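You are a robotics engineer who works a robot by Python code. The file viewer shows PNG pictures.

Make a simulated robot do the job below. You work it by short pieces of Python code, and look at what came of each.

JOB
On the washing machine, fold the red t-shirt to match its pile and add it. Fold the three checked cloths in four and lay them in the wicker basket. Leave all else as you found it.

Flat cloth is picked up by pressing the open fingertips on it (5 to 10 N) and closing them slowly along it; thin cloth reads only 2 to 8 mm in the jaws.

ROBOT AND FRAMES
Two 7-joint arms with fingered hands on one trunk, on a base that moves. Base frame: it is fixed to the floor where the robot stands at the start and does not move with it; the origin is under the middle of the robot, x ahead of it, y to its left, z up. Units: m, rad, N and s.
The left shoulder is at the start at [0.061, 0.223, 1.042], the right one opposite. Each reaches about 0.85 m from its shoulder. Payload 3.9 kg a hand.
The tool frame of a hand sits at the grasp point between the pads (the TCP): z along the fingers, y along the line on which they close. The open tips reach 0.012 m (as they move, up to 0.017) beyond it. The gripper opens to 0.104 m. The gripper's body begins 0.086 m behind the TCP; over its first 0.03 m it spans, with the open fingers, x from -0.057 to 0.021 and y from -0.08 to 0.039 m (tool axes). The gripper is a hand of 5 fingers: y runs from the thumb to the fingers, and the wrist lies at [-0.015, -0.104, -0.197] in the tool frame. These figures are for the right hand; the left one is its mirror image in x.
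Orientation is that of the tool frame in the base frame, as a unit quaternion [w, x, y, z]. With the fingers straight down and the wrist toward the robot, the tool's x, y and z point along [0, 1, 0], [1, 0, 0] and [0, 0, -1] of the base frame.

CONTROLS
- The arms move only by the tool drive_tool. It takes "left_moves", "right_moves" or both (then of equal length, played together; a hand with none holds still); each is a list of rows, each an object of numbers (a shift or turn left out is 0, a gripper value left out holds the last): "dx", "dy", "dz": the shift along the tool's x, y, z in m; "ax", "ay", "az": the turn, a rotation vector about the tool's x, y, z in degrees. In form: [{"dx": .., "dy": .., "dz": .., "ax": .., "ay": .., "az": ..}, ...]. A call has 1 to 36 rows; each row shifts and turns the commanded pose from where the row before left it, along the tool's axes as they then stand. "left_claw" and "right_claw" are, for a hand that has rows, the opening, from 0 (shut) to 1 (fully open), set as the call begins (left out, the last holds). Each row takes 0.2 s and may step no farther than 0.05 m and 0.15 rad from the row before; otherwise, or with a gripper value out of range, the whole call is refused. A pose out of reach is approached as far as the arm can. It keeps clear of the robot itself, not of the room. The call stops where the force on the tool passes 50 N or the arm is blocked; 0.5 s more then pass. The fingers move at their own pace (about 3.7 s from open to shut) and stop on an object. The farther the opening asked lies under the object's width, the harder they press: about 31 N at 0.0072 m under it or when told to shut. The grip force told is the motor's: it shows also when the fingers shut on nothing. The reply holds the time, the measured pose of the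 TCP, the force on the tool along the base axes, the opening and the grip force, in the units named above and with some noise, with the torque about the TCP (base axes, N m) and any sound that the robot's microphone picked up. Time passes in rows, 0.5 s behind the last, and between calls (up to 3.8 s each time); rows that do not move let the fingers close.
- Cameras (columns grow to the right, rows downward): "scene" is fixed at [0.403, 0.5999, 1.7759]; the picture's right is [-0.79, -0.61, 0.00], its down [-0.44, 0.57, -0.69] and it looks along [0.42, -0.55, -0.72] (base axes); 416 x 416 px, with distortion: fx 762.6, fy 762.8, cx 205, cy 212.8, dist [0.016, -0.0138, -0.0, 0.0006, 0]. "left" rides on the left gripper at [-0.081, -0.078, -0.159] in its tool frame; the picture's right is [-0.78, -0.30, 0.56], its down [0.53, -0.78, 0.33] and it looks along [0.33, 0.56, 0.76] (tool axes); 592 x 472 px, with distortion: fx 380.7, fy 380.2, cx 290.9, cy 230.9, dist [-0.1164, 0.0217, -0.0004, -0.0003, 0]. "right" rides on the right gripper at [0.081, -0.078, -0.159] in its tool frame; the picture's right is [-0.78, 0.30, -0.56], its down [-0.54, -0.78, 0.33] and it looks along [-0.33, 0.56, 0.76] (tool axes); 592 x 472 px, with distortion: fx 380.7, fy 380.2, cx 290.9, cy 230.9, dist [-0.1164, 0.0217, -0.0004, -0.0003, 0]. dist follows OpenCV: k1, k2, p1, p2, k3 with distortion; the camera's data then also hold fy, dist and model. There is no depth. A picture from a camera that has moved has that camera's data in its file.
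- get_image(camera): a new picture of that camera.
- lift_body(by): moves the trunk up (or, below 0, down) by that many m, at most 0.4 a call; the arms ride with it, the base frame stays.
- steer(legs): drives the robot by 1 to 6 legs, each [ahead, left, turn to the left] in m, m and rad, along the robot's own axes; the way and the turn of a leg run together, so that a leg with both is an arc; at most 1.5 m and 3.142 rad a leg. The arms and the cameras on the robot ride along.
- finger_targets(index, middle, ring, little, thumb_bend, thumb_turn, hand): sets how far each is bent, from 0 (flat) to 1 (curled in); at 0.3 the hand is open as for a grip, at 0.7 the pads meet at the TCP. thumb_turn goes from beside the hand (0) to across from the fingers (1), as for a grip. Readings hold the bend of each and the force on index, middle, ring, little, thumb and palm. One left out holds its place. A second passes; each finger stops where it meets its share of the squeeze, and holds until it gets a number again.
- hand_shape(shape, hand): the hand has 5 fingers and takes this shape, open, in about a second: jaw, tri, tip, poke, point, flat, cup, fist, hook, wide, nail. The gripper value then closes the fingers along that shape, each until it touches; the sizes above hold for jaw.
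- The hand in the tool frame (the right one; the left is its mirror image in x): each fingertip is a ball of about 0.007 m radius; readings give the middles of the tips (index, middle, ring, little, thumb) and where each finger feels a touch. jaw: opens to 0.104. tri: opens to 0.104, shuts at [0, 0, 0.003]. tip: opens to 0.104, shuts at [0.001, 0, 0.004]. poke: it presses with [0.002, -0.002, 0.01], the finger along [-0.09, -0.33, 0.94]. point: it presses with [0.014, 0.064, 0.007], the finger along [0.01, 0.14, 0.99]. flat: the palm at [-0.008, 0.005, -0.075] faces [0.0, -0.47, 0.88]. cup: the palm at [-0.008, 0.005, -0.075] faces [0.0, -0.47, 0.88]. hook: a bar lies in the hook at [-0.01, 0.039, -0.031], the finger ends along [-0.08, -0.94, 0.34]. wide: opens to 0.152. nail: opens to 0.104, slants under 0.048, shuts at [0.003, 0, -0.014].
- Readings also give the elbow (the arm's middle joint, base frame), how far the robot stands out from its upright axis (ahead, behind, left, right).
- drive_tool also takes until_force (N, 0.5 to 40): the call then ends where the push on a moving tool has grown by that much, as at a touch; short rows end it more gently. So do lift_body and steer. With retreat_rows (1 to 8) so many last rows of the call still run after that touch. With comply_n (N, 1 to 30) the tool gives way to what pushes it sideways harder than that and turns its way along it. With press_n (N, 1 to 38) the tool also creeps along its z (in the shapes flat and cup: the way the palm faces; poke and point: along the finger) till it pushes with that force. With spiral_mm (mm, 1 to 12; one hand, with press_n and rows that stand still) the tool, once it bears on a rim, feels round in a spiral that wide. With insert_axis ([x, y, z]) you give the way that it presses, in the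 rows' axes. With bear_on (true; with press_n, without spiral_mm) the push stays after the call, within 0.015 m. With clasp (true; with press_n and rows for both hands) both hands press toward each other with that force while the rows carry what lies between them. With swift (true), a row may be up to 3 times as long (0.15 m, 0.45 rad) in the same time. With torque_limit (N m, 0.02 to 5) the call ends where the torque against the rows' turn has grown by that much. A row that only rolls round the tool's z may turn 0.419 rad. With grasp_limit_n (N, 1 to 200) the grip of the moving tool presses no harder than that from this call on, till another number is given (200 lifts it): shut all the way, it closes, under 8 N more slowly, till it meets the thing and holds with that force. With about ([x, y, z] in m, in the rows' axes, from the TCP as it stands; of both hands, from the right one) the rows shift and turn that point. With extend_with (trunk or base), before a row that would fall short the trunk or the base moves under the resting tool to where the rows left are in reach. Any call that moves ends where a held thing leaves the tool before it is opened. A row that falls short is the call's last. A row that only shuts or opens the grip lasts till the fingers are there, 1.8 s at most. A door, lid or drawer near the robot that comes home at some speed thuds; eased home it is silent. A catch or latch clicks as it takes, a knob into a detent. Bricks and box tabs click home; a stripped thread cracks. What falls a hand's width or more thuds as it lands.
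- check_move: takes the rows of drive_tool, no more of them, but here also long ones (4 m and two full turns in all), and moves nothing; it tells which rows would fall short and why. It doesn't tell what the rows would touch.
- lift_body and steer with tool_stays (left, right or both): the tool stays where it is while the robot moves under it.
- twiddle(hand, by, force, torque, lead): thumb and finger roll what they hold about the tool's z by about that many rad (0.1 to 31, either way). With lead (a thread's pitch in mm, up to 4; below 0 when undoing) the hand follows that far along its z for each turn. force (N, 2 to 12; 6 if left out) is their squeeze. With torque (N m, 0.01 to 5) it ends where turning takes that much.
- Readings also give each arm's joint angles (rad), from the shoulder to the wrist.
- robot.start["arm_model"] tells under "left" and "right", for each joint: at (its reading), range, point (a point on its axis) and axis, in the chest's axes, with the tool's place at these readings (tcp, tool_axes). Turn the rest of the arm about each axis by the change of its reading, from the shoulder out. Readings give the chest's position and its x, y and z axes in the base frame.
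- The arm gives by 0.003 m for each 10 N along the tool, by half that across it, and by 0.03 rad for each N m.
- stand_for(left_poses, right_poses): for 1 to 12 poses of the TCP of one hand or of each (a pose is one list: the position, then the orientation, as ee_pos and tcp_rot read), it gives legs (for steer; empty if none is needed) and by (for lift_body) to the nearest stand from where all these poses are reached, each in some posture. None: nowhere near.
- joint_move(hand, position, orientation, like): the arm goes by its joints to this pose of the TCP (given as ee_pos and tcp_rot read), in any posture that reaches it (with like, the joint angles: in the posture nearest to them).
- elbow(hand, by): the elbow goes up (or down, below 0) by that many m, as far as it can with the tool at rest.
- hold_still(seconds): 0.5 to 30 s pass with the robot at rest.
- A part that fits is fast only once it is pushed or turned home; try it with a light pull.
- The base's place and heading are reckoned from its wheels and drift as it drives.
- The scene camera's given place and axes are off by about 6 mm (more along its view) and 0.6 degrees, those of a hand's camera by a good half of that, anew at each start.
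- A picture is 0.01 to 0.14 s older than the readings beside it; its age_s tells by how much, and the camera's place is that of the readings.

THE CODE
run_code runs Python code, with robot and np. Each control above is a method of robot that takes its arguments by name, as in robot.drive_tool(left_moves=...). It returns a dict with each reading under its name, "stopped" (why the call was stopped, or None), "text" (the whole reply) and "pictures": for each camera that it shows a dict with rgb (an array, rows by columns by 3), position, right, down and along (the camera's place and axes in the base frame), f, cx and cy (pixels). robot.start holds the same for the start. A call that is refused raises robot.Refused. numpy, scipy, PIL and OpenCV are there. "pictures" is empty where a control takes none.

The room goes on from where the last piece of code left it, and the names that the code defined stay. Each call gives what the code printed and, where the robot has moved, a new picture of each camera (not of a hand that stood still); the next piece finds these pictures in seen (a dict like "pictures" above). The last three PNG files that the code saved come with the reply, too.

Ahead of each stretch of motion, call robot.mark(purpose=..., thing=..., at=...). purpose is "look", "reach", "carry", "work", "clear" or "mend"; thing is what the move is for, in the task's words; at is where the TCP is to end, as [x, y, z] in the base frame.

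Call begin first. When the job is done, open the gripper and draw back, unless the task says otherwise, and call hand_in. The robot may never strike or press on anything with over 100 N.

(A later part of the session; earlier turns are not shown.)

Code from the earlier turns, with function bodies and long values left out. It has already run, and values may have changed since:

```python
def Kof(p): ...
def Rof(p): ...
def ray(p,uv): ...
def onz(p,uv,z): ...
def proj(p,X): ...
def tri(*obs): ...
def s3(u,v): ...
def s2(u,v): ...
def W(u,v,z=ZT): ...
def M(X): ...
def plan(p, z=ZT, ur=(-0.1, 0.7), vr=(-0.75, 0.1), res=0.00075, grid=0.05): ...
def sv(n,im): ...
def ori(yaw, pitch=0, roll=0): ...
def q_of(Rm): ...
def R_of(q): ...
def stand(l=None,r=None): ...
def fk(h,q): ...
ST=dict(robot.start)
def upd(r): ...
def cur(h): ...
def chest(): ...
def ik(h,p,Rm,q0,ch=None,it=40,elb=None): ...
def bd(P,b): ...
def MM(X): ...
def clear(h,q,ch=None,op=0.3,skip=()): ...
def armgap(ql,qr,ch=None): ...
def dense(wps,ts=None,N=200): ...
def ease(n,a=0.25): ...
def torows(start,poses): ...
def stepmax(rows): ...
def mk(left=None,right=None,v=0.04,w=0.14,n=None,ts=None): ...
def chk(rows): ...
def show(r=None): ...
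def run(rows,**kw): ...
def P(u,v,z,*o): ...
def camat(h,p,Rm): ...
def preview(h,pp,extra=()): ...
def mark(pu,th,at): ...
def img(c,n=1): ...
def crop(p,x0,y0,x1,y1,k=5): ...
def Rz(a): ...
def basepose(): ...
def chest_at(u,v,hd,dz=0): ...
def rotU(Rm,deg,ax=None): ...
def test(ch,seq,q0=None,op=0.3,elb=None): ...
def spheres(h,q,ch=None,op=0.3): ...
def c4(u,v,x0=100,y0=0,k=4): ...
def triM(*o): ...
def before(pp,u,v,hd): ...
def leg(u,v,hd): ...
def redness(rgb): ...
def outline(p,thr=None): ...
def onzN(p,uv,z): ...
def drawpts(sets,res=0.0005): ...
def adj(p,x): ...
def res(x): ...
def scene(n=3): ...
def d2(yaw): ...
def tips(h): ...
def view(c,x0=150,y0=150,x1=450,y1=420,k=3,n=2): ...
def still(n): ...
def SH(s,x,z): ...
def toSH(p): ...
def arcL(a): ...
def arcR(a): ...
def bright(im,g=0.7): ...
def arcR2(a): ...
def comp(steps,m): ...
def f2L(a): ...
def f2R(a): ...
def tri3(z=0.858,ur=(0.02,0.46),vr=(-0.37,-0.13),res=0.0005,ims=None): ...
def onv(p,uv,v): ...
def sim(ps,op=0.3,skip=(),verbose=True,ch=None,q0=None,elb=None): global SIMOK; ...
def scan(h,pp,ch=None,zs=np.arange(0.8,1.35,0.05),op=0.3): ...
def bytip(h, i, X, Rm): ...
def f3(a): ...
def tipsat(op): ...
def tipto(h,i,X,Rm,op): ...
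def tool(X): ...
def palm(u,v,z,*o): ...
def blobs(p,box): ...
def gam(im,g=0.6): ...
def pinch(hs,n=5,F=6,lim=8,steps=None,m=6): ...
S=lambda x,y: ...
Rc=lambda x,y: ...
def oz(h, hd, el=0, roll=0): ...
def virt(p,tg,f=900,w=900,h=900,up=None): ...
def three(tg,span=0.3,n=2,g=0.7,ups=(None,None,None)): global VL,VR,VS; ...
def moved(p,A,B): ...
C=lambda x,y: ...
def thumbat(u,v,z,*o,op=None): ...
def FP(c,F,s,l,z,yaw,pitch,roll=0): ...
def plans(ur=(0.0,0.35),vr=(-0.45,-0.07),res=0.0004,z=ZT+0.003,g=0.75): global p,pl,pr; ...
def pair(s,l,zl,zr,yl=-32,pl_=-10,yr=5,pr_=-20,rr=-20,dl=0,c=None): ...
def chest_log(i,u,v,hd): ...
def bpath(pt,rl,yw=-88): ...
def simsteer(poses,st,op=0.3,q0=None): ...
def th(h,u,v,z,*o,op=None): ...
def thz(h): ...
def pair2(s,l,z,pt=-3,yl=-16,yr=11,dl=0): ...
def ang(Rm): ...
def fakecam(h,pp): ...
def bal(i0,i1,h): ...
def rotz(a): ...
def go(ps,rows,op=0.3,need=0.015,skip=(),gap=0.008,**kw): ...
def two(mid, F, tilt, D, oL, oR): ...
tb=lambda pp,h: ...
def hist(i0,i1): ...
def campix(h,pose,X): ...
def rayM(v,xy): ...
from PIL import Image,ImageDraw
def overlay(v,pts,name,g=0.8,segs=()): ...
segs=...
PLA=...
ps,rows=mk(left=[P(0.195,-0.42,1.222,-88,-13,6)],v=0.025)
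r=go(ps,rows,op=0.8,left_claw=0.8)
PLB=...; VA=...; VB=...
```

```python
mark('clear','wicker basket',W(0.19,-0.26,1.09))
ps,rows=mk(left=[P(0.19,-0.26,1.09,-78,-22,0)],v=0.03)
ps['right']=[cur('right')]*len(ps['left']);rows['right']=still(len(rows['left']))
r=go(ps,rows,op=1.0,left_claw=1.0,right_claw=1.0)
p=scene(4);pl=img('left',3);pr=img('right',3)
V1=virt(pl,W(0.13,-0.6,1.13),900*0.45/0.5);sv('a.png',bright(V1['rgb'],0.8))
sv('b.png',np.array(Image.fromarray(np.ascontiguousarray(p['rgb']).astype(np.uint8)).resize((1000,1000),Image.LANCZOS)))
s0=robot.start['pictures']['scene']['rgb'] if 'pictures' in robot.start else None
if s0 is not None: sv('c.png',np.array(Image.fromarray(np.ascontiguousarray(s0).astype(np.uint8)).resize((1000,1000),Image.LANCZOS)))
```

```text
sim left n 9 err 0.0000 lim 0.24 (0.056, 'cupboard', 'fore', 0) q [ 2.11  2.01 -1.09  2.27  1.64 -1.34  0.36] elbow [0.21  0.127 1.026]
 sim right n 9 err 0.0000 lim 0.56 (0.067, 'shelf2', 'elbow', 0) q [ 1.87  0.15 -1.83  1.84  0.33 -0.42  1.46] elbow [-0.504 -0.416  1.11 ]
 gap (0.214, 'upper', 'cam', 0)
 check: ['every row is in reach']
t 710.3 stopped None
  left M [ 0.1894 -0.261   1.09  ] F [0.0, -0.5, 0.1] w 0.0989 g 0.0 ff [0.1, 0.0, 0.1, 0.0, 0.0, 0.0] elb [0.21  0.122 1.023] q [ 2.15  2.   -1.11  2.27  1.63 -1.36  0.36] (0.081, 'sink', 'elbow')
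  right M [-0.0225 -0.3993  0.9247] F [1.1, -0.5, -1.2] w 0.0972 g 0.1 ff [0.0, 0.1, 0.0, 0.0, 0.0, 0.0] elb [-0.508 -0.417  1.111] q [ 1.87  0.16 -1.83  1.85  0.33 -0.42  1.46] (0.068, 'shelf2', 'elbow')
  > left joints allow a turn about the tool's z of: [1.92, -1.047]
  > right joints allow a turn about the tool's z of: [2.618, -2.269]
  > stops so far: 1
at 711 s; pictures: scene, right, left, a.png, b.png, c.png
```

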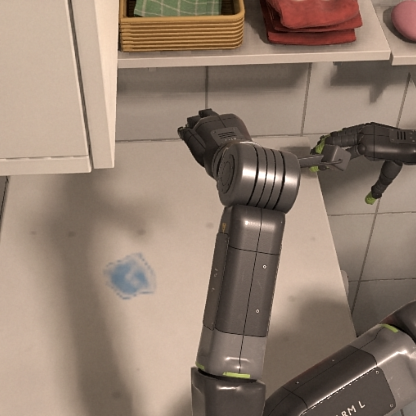

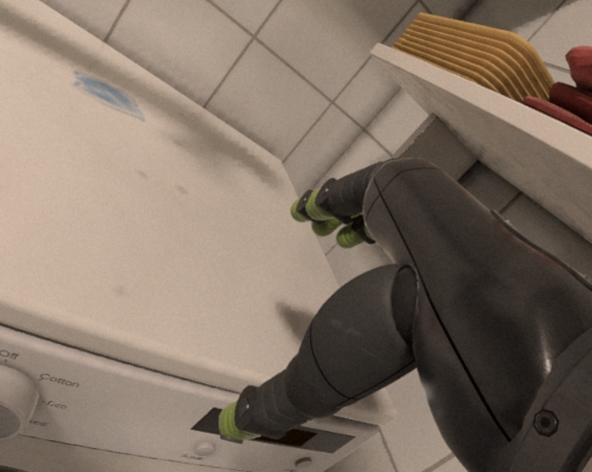

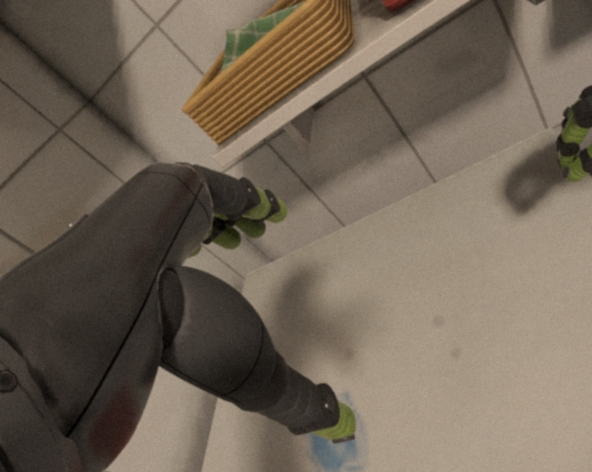

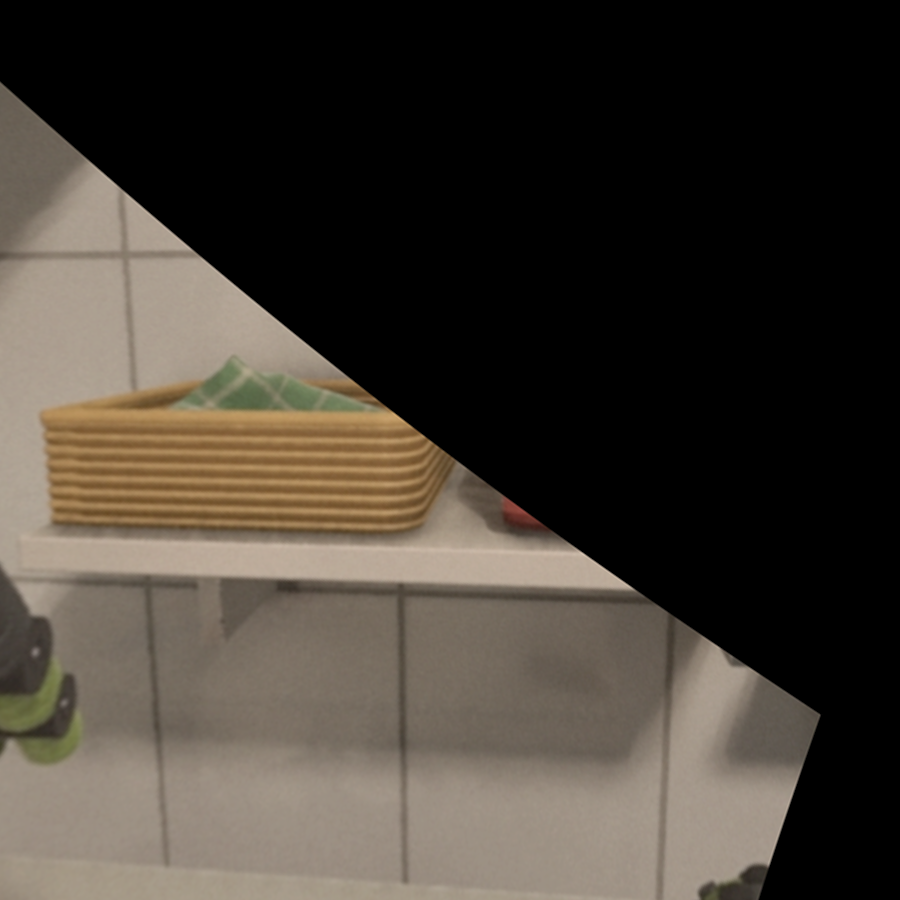

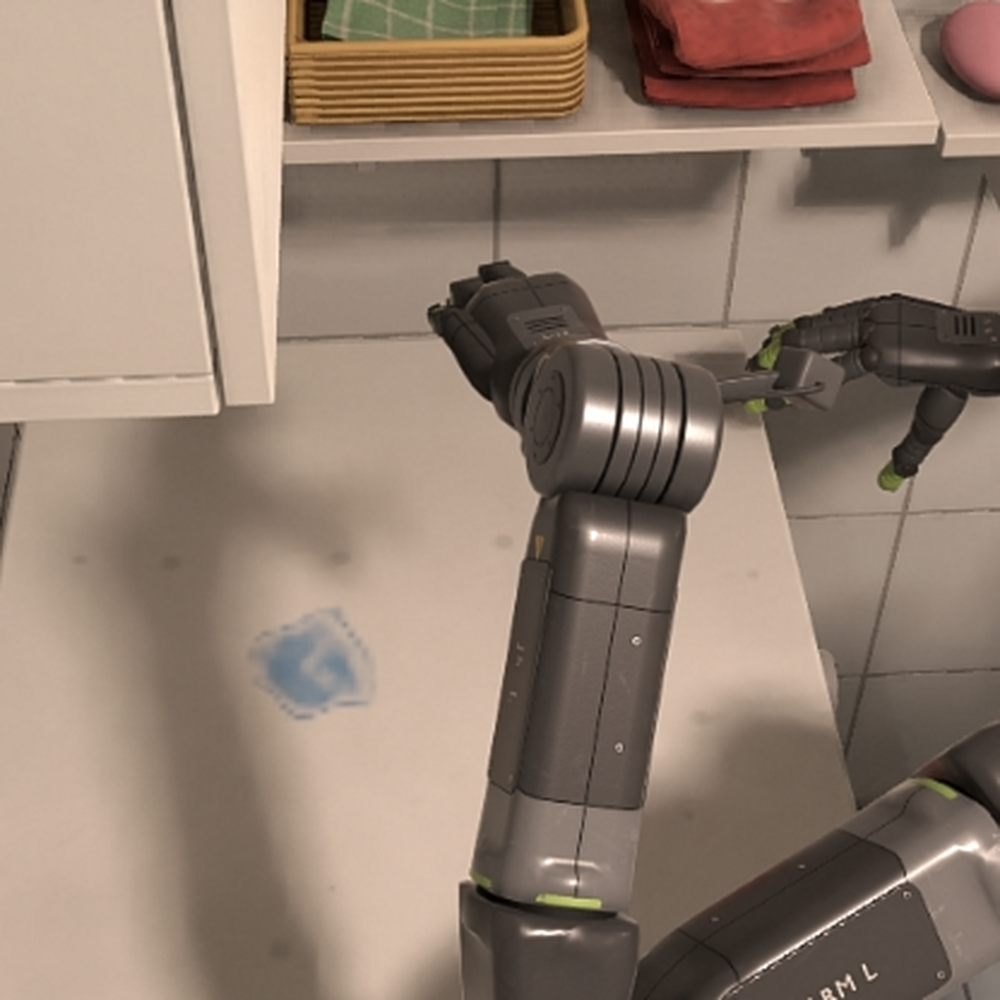

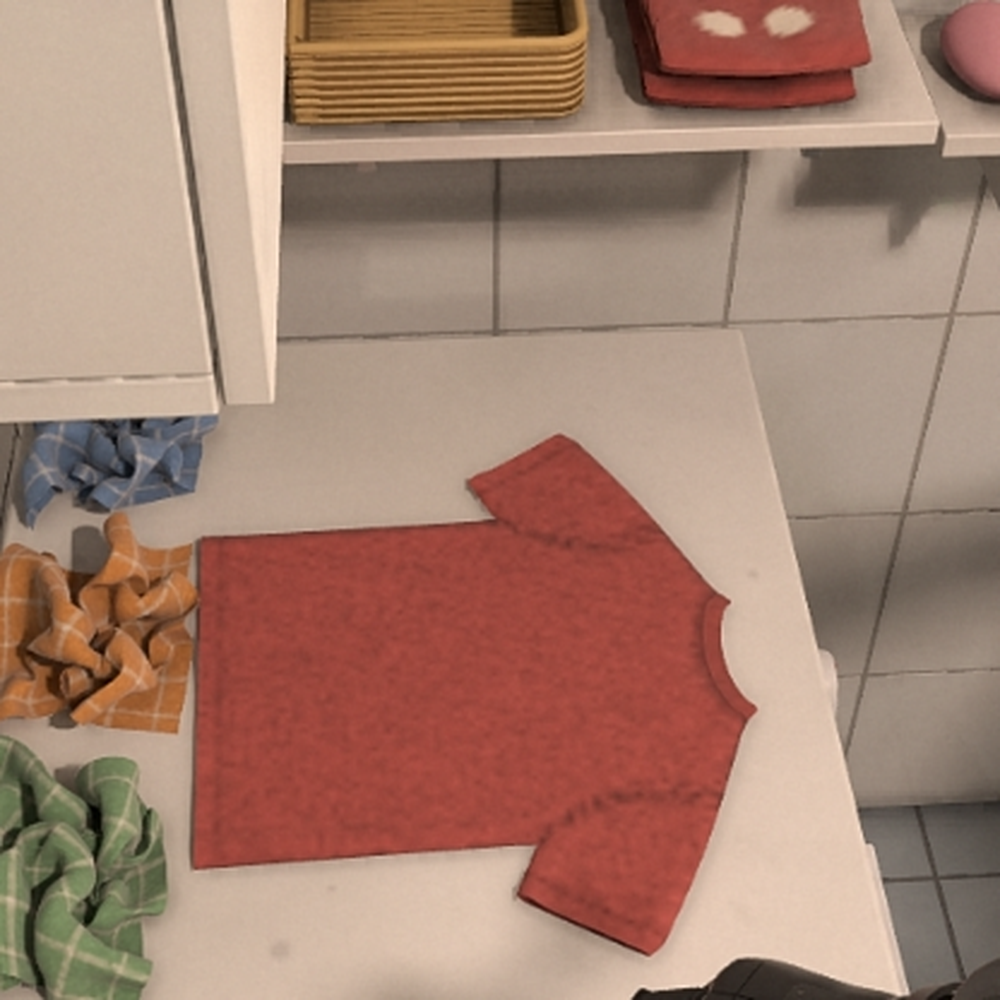

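```python
PLC=pl
V2=virt(pl,W(0.24,-0.62,1.16),900*0.45/0.2);sv('a.png',bright(V2['rgb'],0.8))
VB2=virt(PLB,W(0.25,-0.63,1.16),900*0.33/0.14);sv('b.png',bright(VB2['rgb'],0.8))
VA2=virt(PLA,W(0.25,-0.63,1.16),900*0.27/0.14);sv('c.png',bright(VA2['rgb'],0.8))
print(triM((VA,(402,318)),(VB,(398,320)),(V1,(243,375))))
o,d=rayM(V1,(235,357))
for v_ in(-0.61,-0.63,-0.65,-0.67,-0.69): print(np.round(o+d*(v_-o[1])/d[1],3))
o,d=rayM(V1,(235,410));print('front rim',np.round(o+d*(-0.52-o[1])/d[1],3))
o,d=rayM(V1,(330,380));print('back rim',np.round(o+d*(-0.705-o[1])/d[1],3))
```

```text
(array([ 0.2581, -0.631 ,  1.1688]), [0.0013, 0.0018, 0.0027])
[ 0.258 -0.61   1.181]
[ 0.265 -0.63   1.18 ]
[ 0.273 -0.65   1.179]
[ 0.28  -0.67   1.178]
[ 0.288 -0.69   1.177]
front rim [ 0.225 -0.52   1.161]
back rim [ 0.226 -0.705  1.16 ]
at 711 s; pictures: a.png, b.png, c.png
```

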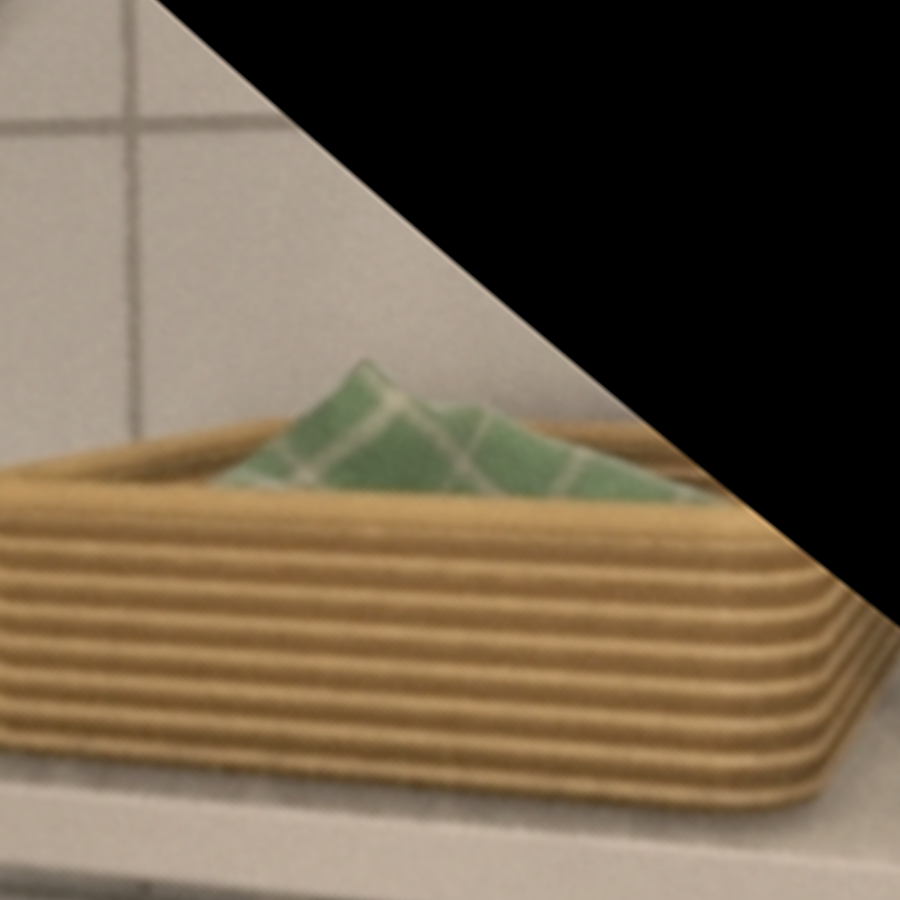

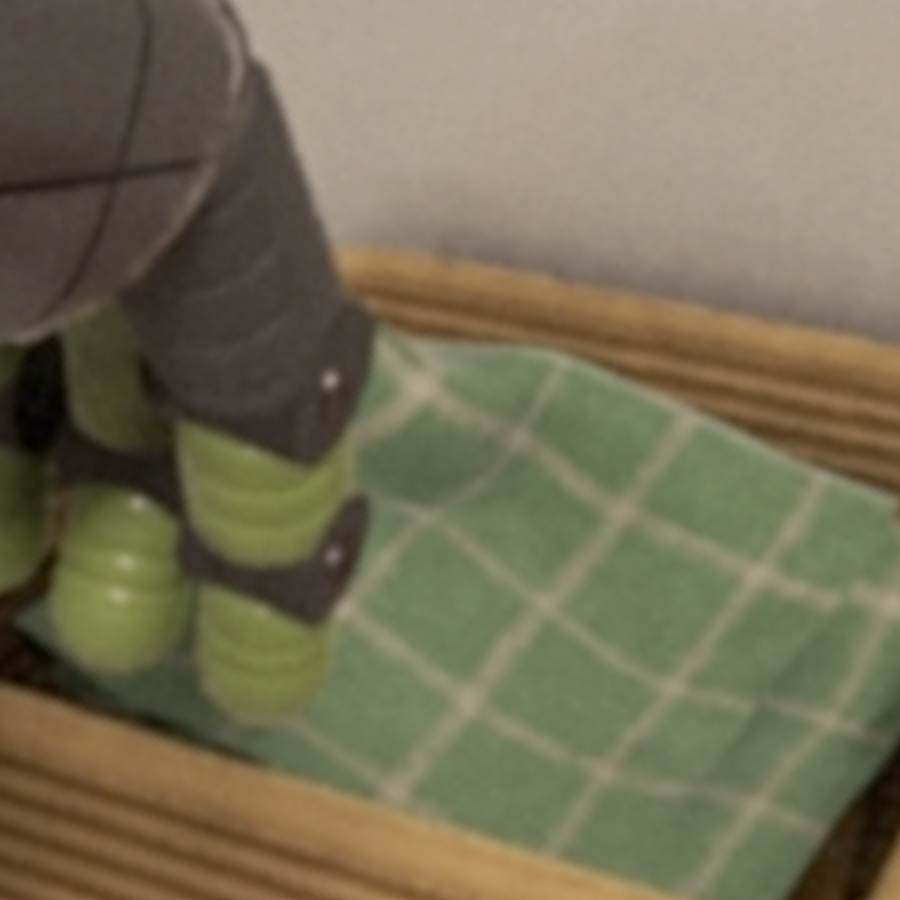

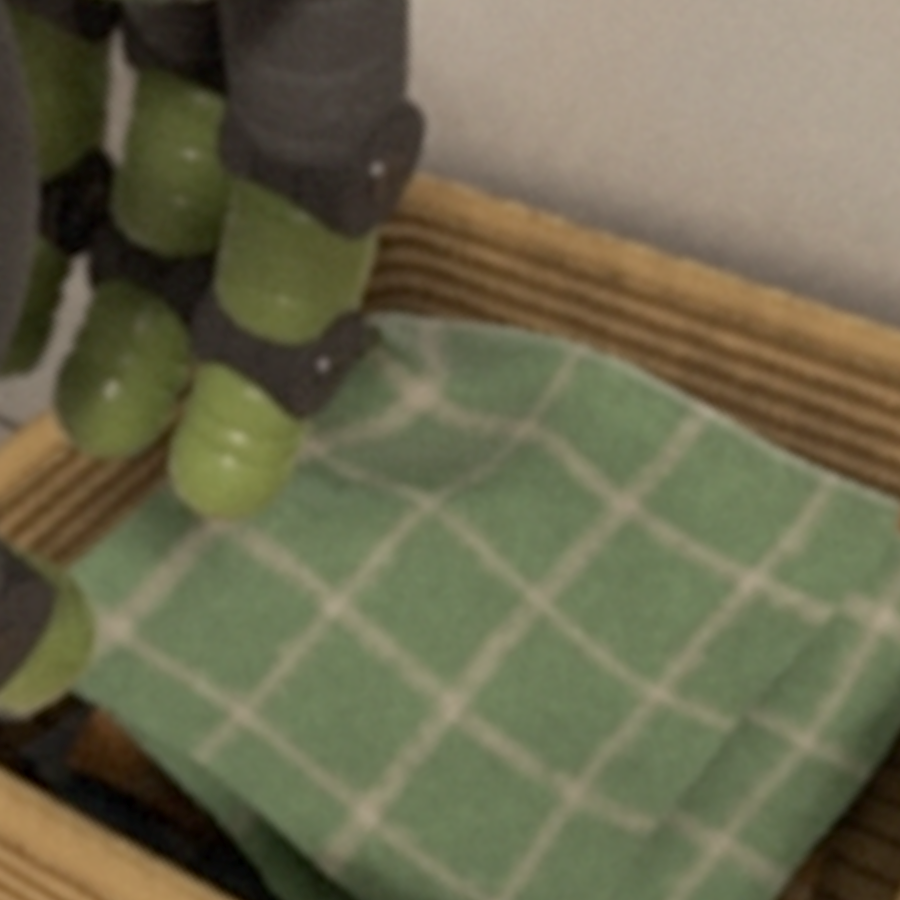

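```python
for n,o in [('V3H4',((V2,(305,472)),(VA2,(312,445)))),('V4H4',((V2,(395,397)),(VA2,(420,395)),(VB2,(425,387)))),('V4H3',((V2,(462,462)),(VA2,(530,428)),(VB2,(517,437)))),
  ('V5H3',((V2,(487,410)),(VA2,(575,348)),(VB2,(560,358)))),('V5H2',((V2,(582,447)),(VA2,(700,412)),(VB2,(687,413)))),('V3H3',((VA2,(432,500)),(VB2,(423,513)))),
  ('V2H3',((VA2,(335,605)),(VB2,(345,610)))),('V3H2',((VA2,(540,597)),(VB2,(545,603)))),('V4H2',((VA2,(625,502)),(VB2,(622,510)))),('V2H2',((VA2,(452,707)),(VB2,(468,697))))]:
    print(n,triM(*o))
```

```text
V3H4 (array([ 0.2793, -0.624 ,  1.1525]), [0.001, 0.001])
V4H4 (array([ 0.2562, -0.6291,  1.172 ]), [0.0014, 0.0006, 0.0013])
V4H3 (array([ 0.2455, -0.6504,  1.1538]), [0.0013, 0.0013, 0.0004])
V5H3 (array([ 0.2425, -0.6627,  1.1666]), [0.0013, 0.0008, 0.0006])
V5H2 (array([ 0.2178, -0.6692,  1.1569]), [0.0016, 0.0011, 0.0007])
V3H3 (array([ 0.2555, -0.6308,  1.1442]), [0.0007, 0.0007])
V2H3 (array([ 0.258 , -0.6023,  1.1378]), [0.0001, 0.0001])
V3H2 (array([ 0.2297, -0.6304,  1.1313]), [0.0002, 0.0002])
V4H2 (array([ 0.2235, -0.6527,  1.142 ]), [0.0, 0.0])
V2H2 (array([ 0.2311, -0.6002,  1.1278]), [0.0004, 0.0004])
at 711 s; pictures: none, as the robot has not moved
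```

```python
e=d2(-62);c0=np.array([0.251,-0.632])
def SP(s,z,yaw=-62,pitch=-18,roll=10): q=c0+s*e;return P(q[0],q[1],z,yaw,pitch,roll)
ps,rows=mk(left=[P(0.185,-0.39,1.19,-72,-20,5),P(0.198,-0.50,1.218,-66,-18,9),SP(-0.075,1.205),SP(-0.042,1.182)],v=0.028,ts=[0,3,5,6.5,7.5])
print(len(rows['left']))
sim(ps,0.5);chk(rows)
# whole stroke, simulated only
ps2={'left':ps['left']+[SP(-0.02,1.170),SP(0.01,1.168),SP(0.028,1.155),SP(0.029,1.14),SP(0.029,1.128)]}
sim(ps2,0.02)
```

```text
21
 sim left n 21 err 0.0002 lim 0.25 (0.028, 'bk_room', 'tip', 16) q [ 2.06  0.79 -1.2   1.12  0.83 -1.5   0.46] elbow [ 0.173 -0.225  1.153]
 gap (0.177, 'upper', 'cam', 20)
 check: ['every row is in reach']
 sim left n 26 err 0.0002 lim 0.25 (0.006, 'bk_wall', 'fing', 25) q [ 1.98  0.67 -1.22  0.8   0.81 -1.26  0.37] elbow [ 0.146 -0.26   1.14 ]
 gap (0.161, 'upper', 'cam', 23)
at 713 s; pictures: scene
```

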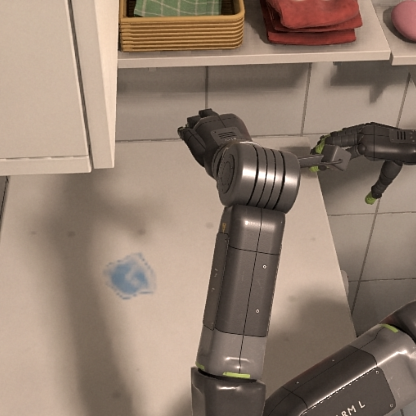

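```python
sim({'left':ps['left'][:10]},1.0);ok=SIMOK
mark('mend','green checked cloth: corner standing up in the basket',SP(0.026,1.135)[0])
if ok>0.015:
    r=go(ps,rows,op=0.5,left_claw=0.05)
    pl=img('left',3)
    VL=virt(pl,W(0.24,-0.62,1.15),900*0.22/0.24);overlay(VL,[(0.2562,-0.6291,1.172),(0.2793,-0.624,1.1525),(0.2455,-0.6504,1.1538)],'b.png',segs=segs)
    print(np.round(tips('left'),4))
```

```text
sim left n 10 err 0.0001 lim 0.25 (0.061, 'bk_room', 'tip', 9) q [ 2.11  1.22 -1.02  1.8   1.17 -1.74  0.55] elbow [ 0.239 -0.102  1.123]
 gap (0.215, 'upper', 'cam', 9)
 sim left n 21 err 0.0002 lim 0.25 (0.028, 'bk_room', 'tip', 16) q [ 2.06  0.79 -1.2   1.12  0.83 -1.5   0.46] elbow [ 0.173 -0.225  1.153]
 gap (0.177, 'upper', 'cam', 20)
 check: ['every row is in reach']
t 718.6 stopped None
  left M [ 0.2314 -0.5948  1.1813] F [-0.5, -0.3, 0.3] w 0.0051 g 0.0 ff [0.1, 0.1, 0.0, 0.0, 0.0, 0.1] elb [ 0.173 -0.224  1.154] q [ 2.07  0.8  -1.2   1.14  0.84 -1.51  0.46] (0.044, 'bk_room', 'tip')
  right M [-0.0222 -0.3997  0.9242] F [1.1, -0.3, -0.9] w 0.0972 g 0.0 ff [0.0, 0.0, 0.1, 0.0, 0.0, 0.0] elb [-0.508 -0.417  1.11 ] q [ 1.88  0.16 -1.83  1.85  0.33 -0.43  1.46] (0.066, 'shelf2', 'elbow')
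  > left joints allow a turn about the tool's z of: [1.047, -1.222]
  > stops so far: 1
[[ 0.2315 -0.6063  1.1791]
 [ 0.2456 -0.5974  1.1825]
 [ 0.2599 -0.589   1.189 ]
 [ 0.269  -0.5802  1.2038]
 [ 0.2269 -0.5856  1.1749]]
at 719 s; pictures: scene, left, b.png
```

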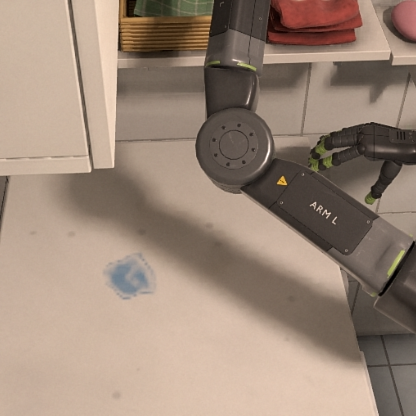

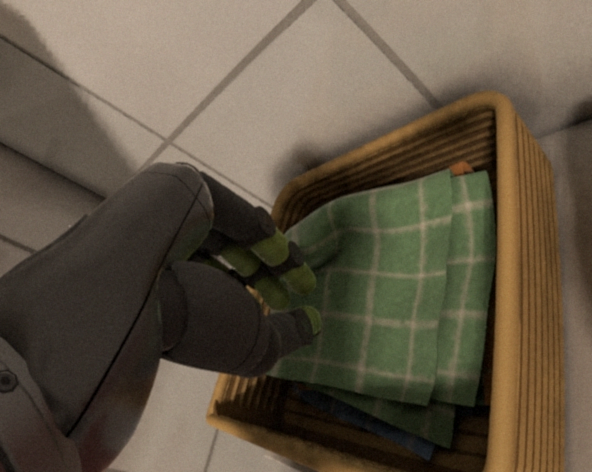

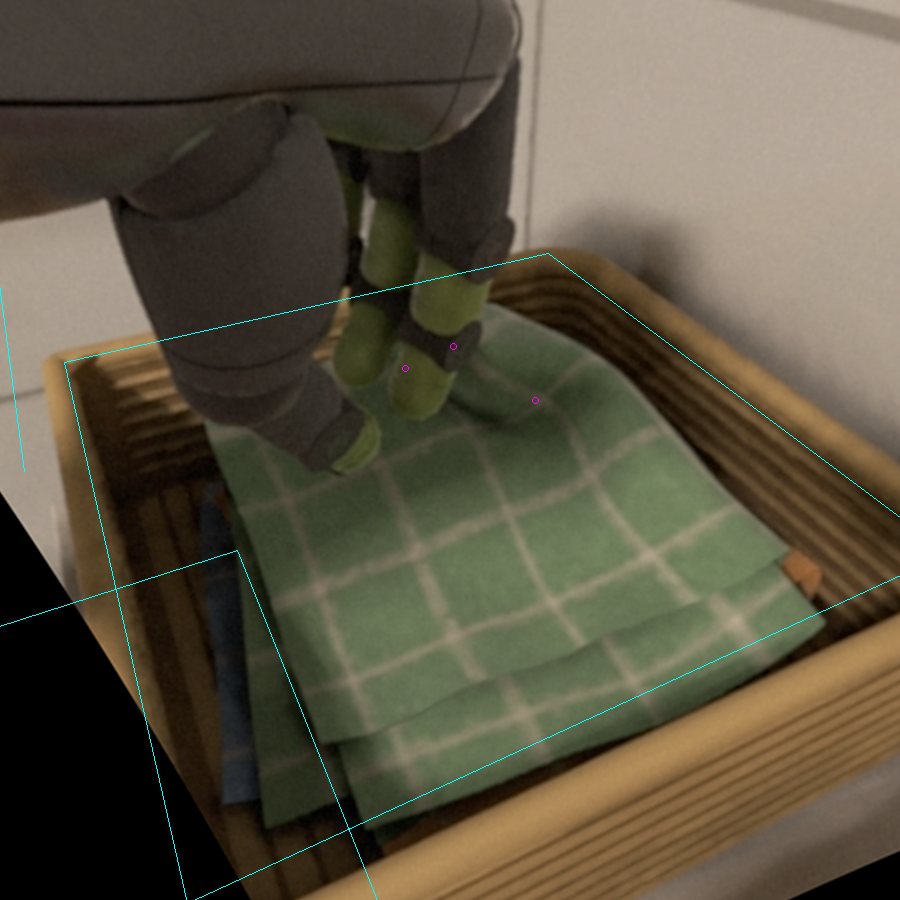

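```python
ps,rows=mk(left=[SP(-0.024,1.172),SP(0.0,1.169,pitch=-18),SP(0.018,1.164,pitch=-19),SP(0.023,1.148,pitch=-20),SP(0.024,1.128,pitch=-20)],v=0.007)
print(len(rows['left']))
r=go(ps,rows,op=0.05,need=0.005,until_force=2.5)
if r:
    pl=img('left',3)
    VL=virt(pl,W(0.24,-0.64,1.14),900*0.19/0.22);overlay(VL,[],'b.png',segs=segs)
    print(np.round(tips('left'),4))
```

```text
20
 sim left n 20 err 0.0002 lim 0.50 (0.011, 'bk_wall', 'fing', 19) q [ 1.96  0.73 -1.23  0.92  0.79 -1.26  0.44] elbow [ 0.16  -0.25   1.132]
 gap (0.164, 'upper', 'cam', 11)
 check: ['every row is in reach']
t 726.3 stopped stopped in row 20 (left hand): the force on the tool changed by as much as was asked; the commanded pose now lies on the row's line, as far along as the tool got
  left M [ 0.2619 -0.6534  1.1318] F [-0.2, -0.4, 1.6] w 0.0054 g 0.0 ff [0.0, 0.0, 0.0, 0.0, 0.1, 0.0] elb [ 0.157 -0.249  1.137] q [ 1.98  0.73 -1.24  0.92  0.81 -1.26  0.44] (0.014, 'bk_wall', 'tip')
  right M [-0.0222 -0.3997  0.9241] F [1.2, -0.3, -1.0] w 0.0972 g 0.1 ff [0.1, 0.0, 0.1, 0.0, 0.0, 0.1] elb [-0.508 -0.417  1.11 ] q [ 1.88  0.16 -1.83  1.85  0.33 -0.43  1.46] (0.066, 'shelf2', 'elbow')
  > left joints allow a turn about the tool's z of: [0.698, -1.047]
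  > stops so far: 1
  > stopped in row 20 (left hand): the force on the tool changed by as much as was asked; the commanded pose now lies on the row's line, as far along as the tool got
[[ 0.2624 -0.6655  1.1303]
 [ 0.2762 -0.6559  1.1332]
 [ 0.2904 -0.6474  1.1396]
 [ 0.2994 -0.6381  1.1542]
 [ 0.2588 -0.6457  1.1261]]
at 727 s; pictures: scene, left, b.png
```

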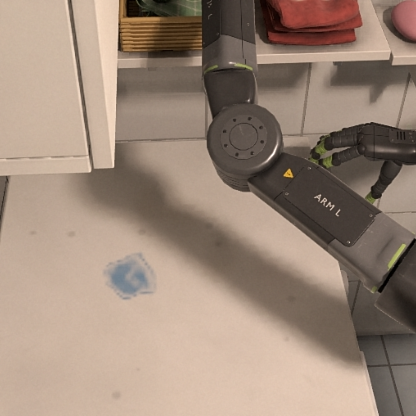

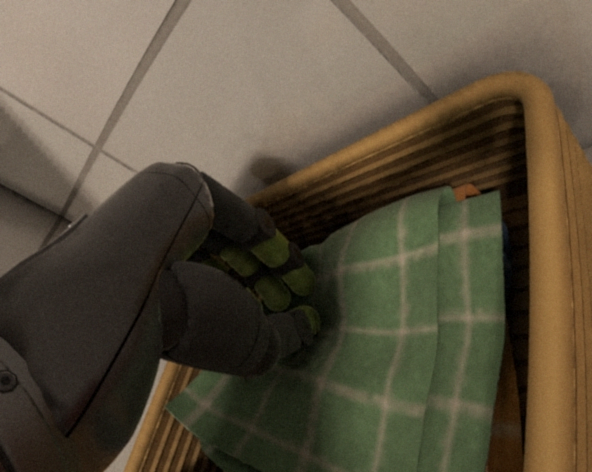

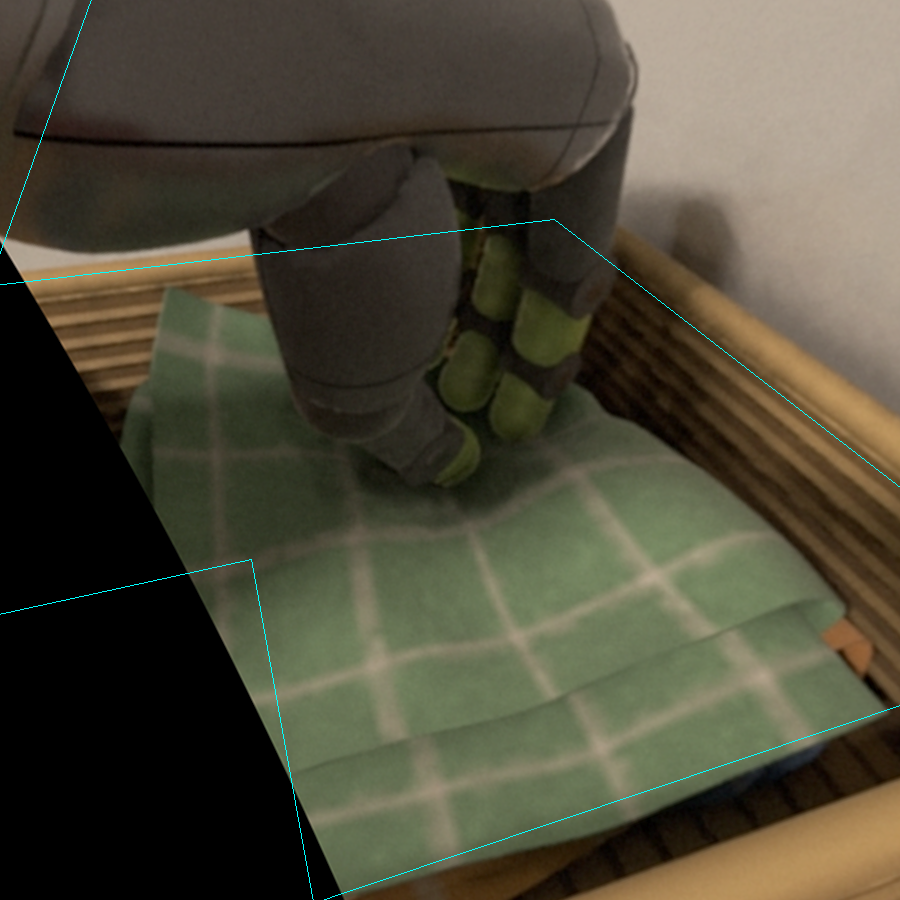

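```python
mark('clear','green checked cloth',W(0.19,-0.26,1.09))
ps,rows=mk(left=[SP(0.023,1.16,pitch=-20),SP(0.018,1.197,pitch=-20),P(0.235,-0.59,1.228,-70,-18,10),P(0.225,-0.50,1.235,-80,-12,9)],v=0.02,ts=[0,1,2,3.3,4.8])
print(len(rows['left']))
r=go(ps,rows,op=0.05,need=0.005)
if r:
    pl=img('left',3);PLD=pl
    VD=virt(pl,W(0.23,-0.615,1.135),900*0.3/0.25);sv('b.png',bright(VD['rgb'],0.75))
    sv('a.png',bright(plan(pl,1.135,(0.12,0.35),(-0.72,-0.49),0.00025),0.75))
```

```text
20
 sim left n 20 err 0.0002 lim 0.33 (0.014, 'bk_wall', 'fing', 0) q [ 2.2   0.94 -1.09  1.21  1.15 -1.68  0.12] elbow [ 0.201 -0.175  1.168]
 gap (0.161, 'upper', 'cam', 7)
 check: ['every row is in reach']
t 731.3 stopped None
  left M [ 0.2247 -0.4997  1.233 ] F [0.3, -0.2, 0.1] w 0.0051 g 0.0 ff [0.2, 0.0, 0.1, 0.0, 0.0, 0.1] elb [ 0.2   -0.174  1.165] q [ 2.19  0.95 -1.08  1.23  1.14 -1.68  0.13] (0.036, 'cupboard', 'fing')
  right M [-0.0221 -0.3996  0.9242] F [1.2, -0.5, -1.0] w 0.0972 g 0.1 ff [0.0, 0.0, 0.0, 0.1, 0.0, 0.0] elb [-0.508 -0.417  1.11 ] q [ 1.88  0.16 -1.83  1.85  0.34 -0.43  1.46] (0.066, 'shelf2', 'elbow')
  > left joints allow a turn about the tool's z of: [1.047, -1.92]
  > stops so far: 1
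at 732 s; pictures: scene, left, b.png, a.png
```

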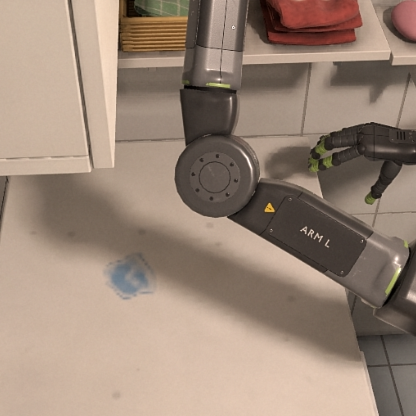

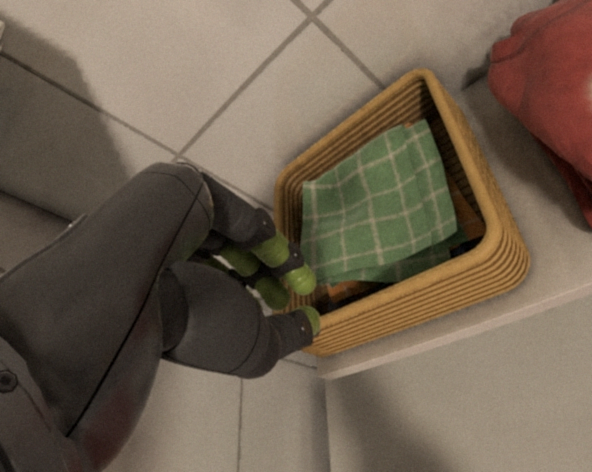

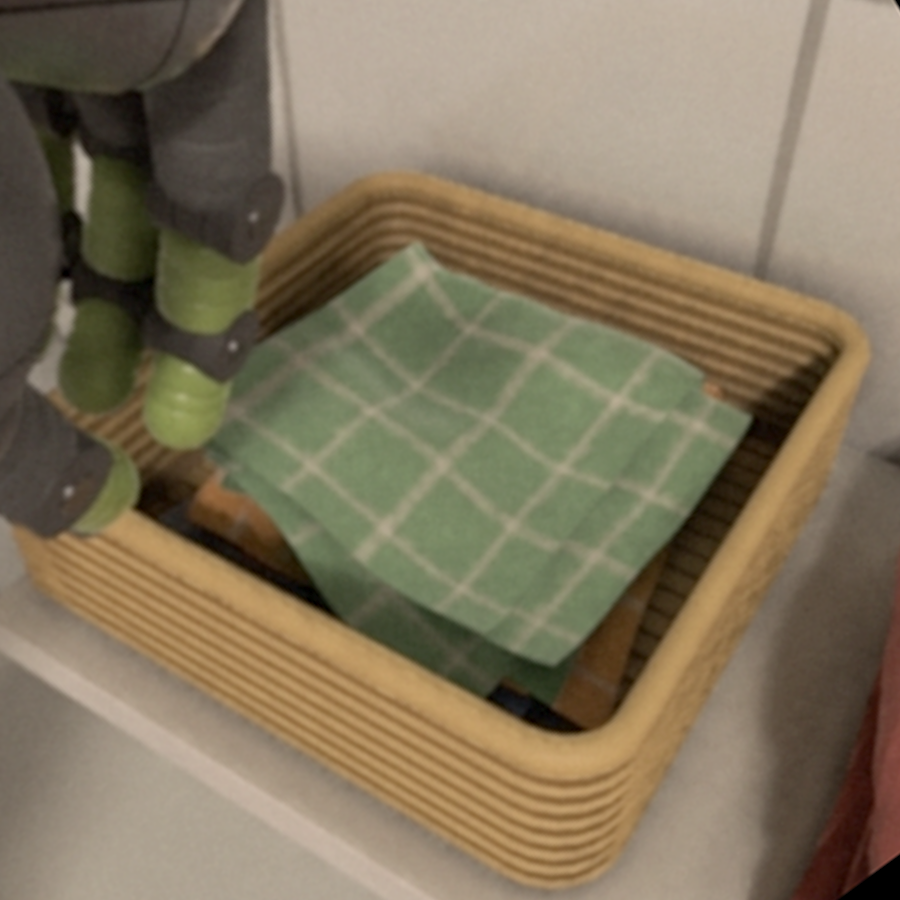

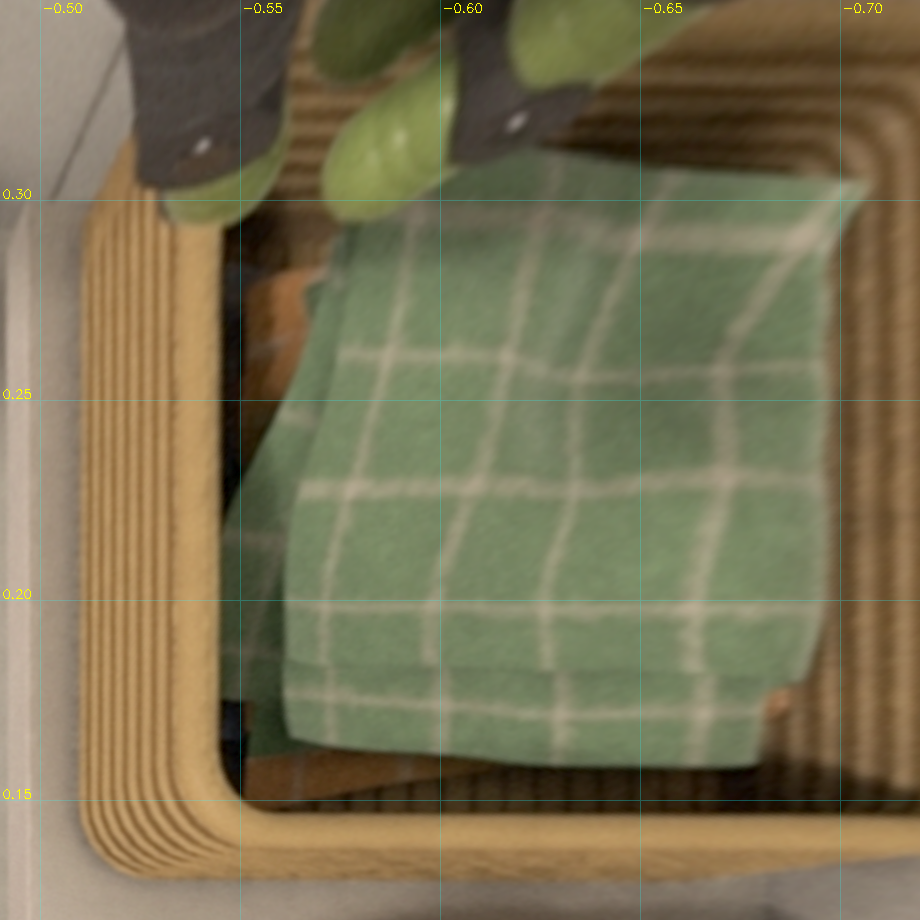

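```python
pl=img('left',6);PLD=pl;p=scene(6)
VD2=virt(pl,W(0.185,-0.565,1.12),900*0.24/0.1);sv('a.png',bright(VD2['rgb'],0.55))
VA3=virt(PLA,W(0.185,-0.565,1.12),900*0.24/0.1);sv('b.png',bright(VA3['rgb'],0.55))
VS=virt(p,W(0.23,-0.55,1.14),900*1.15/0.22);sv('c.png',bright(VS['rgb'],0.7))
```

```text
at 735 s; pictures: a.png, b.png, c.png
```

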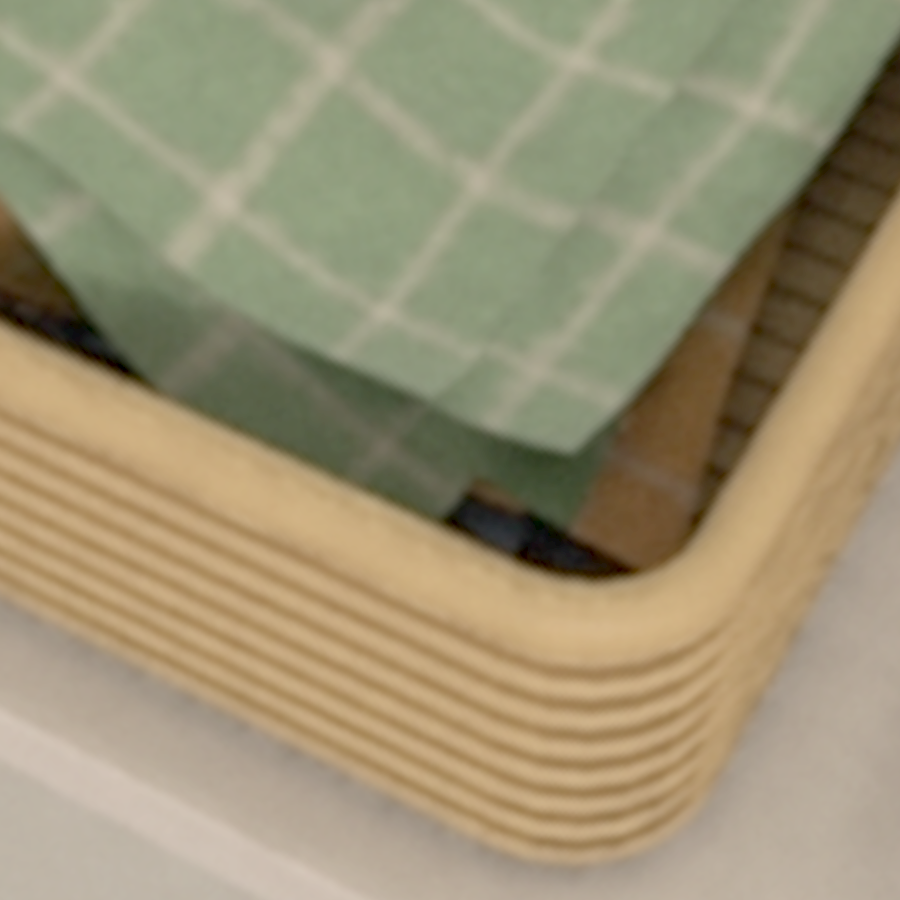

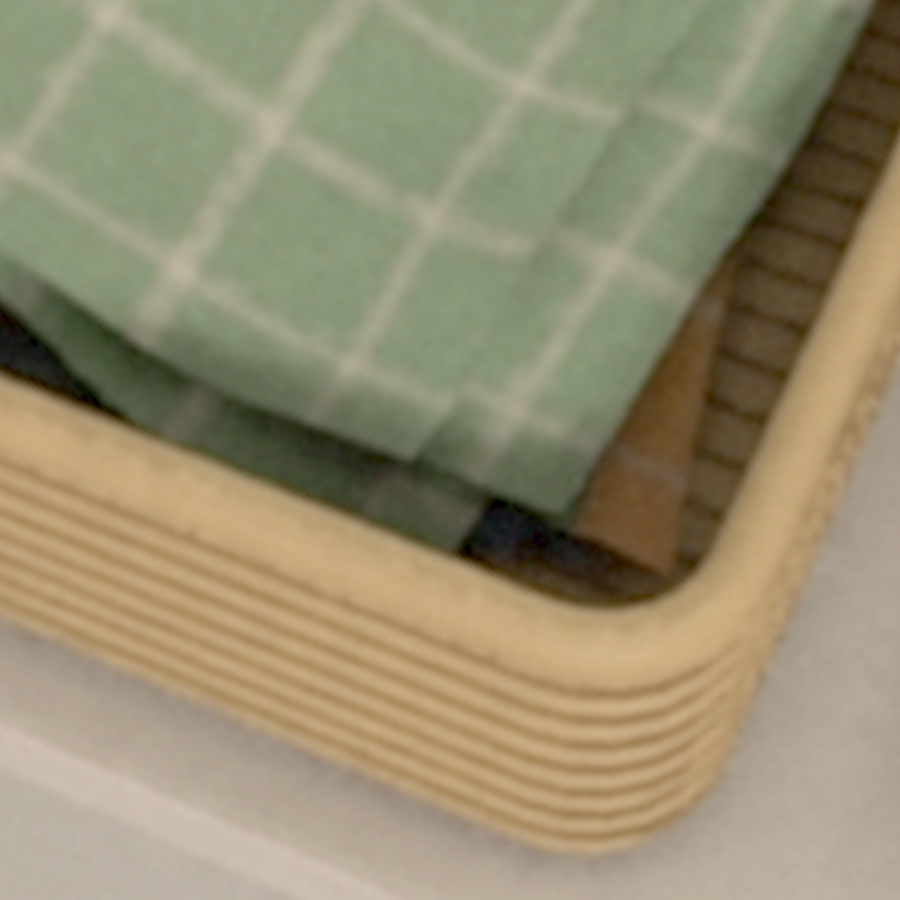

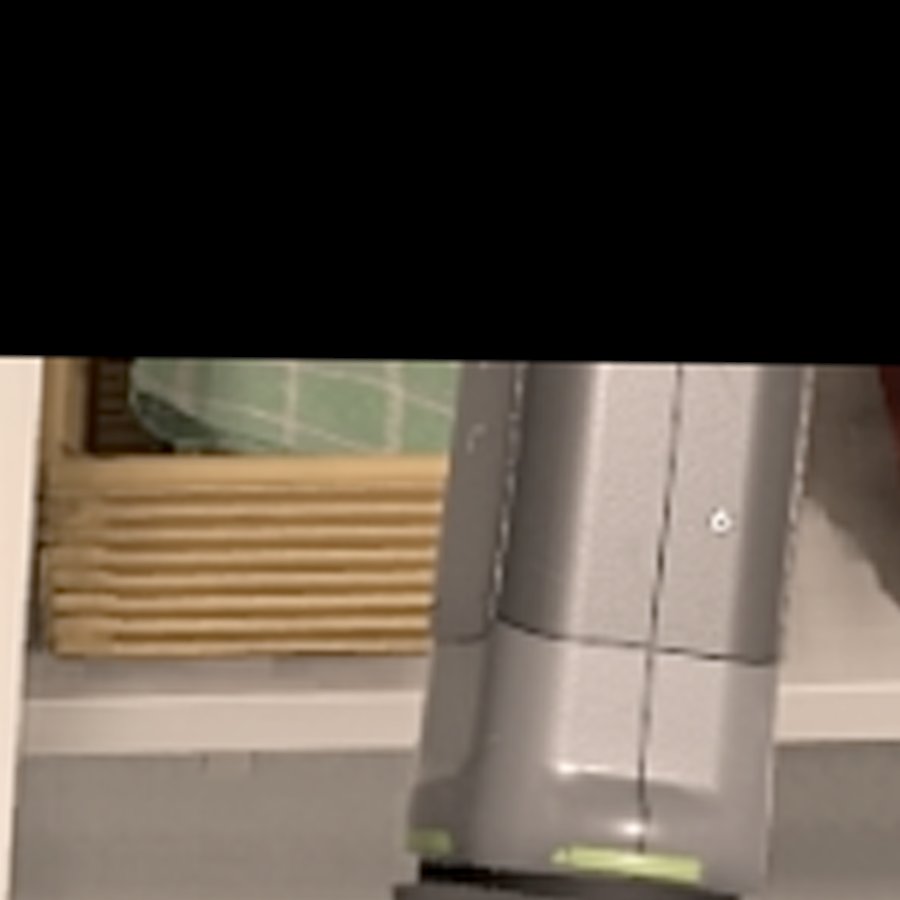

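```python
ps,rows=mk(left=[P(0.205,-0.40,1.205,-80,-16,6),P(0.19,-0.26,1.09,-78,-22,0)],v=0.028)
print(len(rows['left']))
r=go(ps,rows,op=0.7,left_claw=1.0)
if r and ST['left_gripper_width']<0.09:
    r=upd(robot.hold_still(seconds=1.0));show(r)
pl=img('left',4);p=scene(4)
V3=virt(pl,W(0.24,-0.62,1.16),900*0.45/0.2);sv('a.png',bright(V3['rgb'],0.8))
sv('b.png',np.array(Image.fromarray(np.ascontiguousarray(p['rgb']).astype(np.uint8)).resize((1000,1000),Image.LANCZOS)))
```

```text
14
 sim left n 14 err 0.0002 lim 0.25 (0.035, 'cupboard', 'fing', 0) q [ 2.09  2.01 -1.07  2.27  1.64 -1.34  0.36] elbow [0.209 0.128 1.027]
 gap (0.195, 'upper', 'cam', 0)
 check: ['every row is in reach']
t 740.5 stopped None
  left M [ 0.1904 -0.259   1.091 ] F [0.2, -0.7, 0.3] w 0.0959 g 0.0 ff [0.1, 0.0, 0.0, 0.0, 0.0, 0.1] elb [0.209 0.124 1.027] q [ 2.11  2.   -1.08  2.26  1.65 -1.36  0.35] (0.083, 'sink', 'elbow')
  right M [-0.0222 -0.399   0.9245] F [1.3, -0.4, -1.2] w 0.0972 g 0.0 ff [0.0, 0.0, 0.1, 0.0, 0.0, 0.1] elb [-0.508 -0.417  1.11 ] q [ 1.87  0.16 -1.83  1.85  0.33 -0.42  1.46] (0.068, 'shelf2', 'elbow')
  > left joints allow a turn about the tool's z of: [1.745, -1.047]
  > stops so far: 1
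at 741 s; pictures: scene, left, a.png, b.png
```

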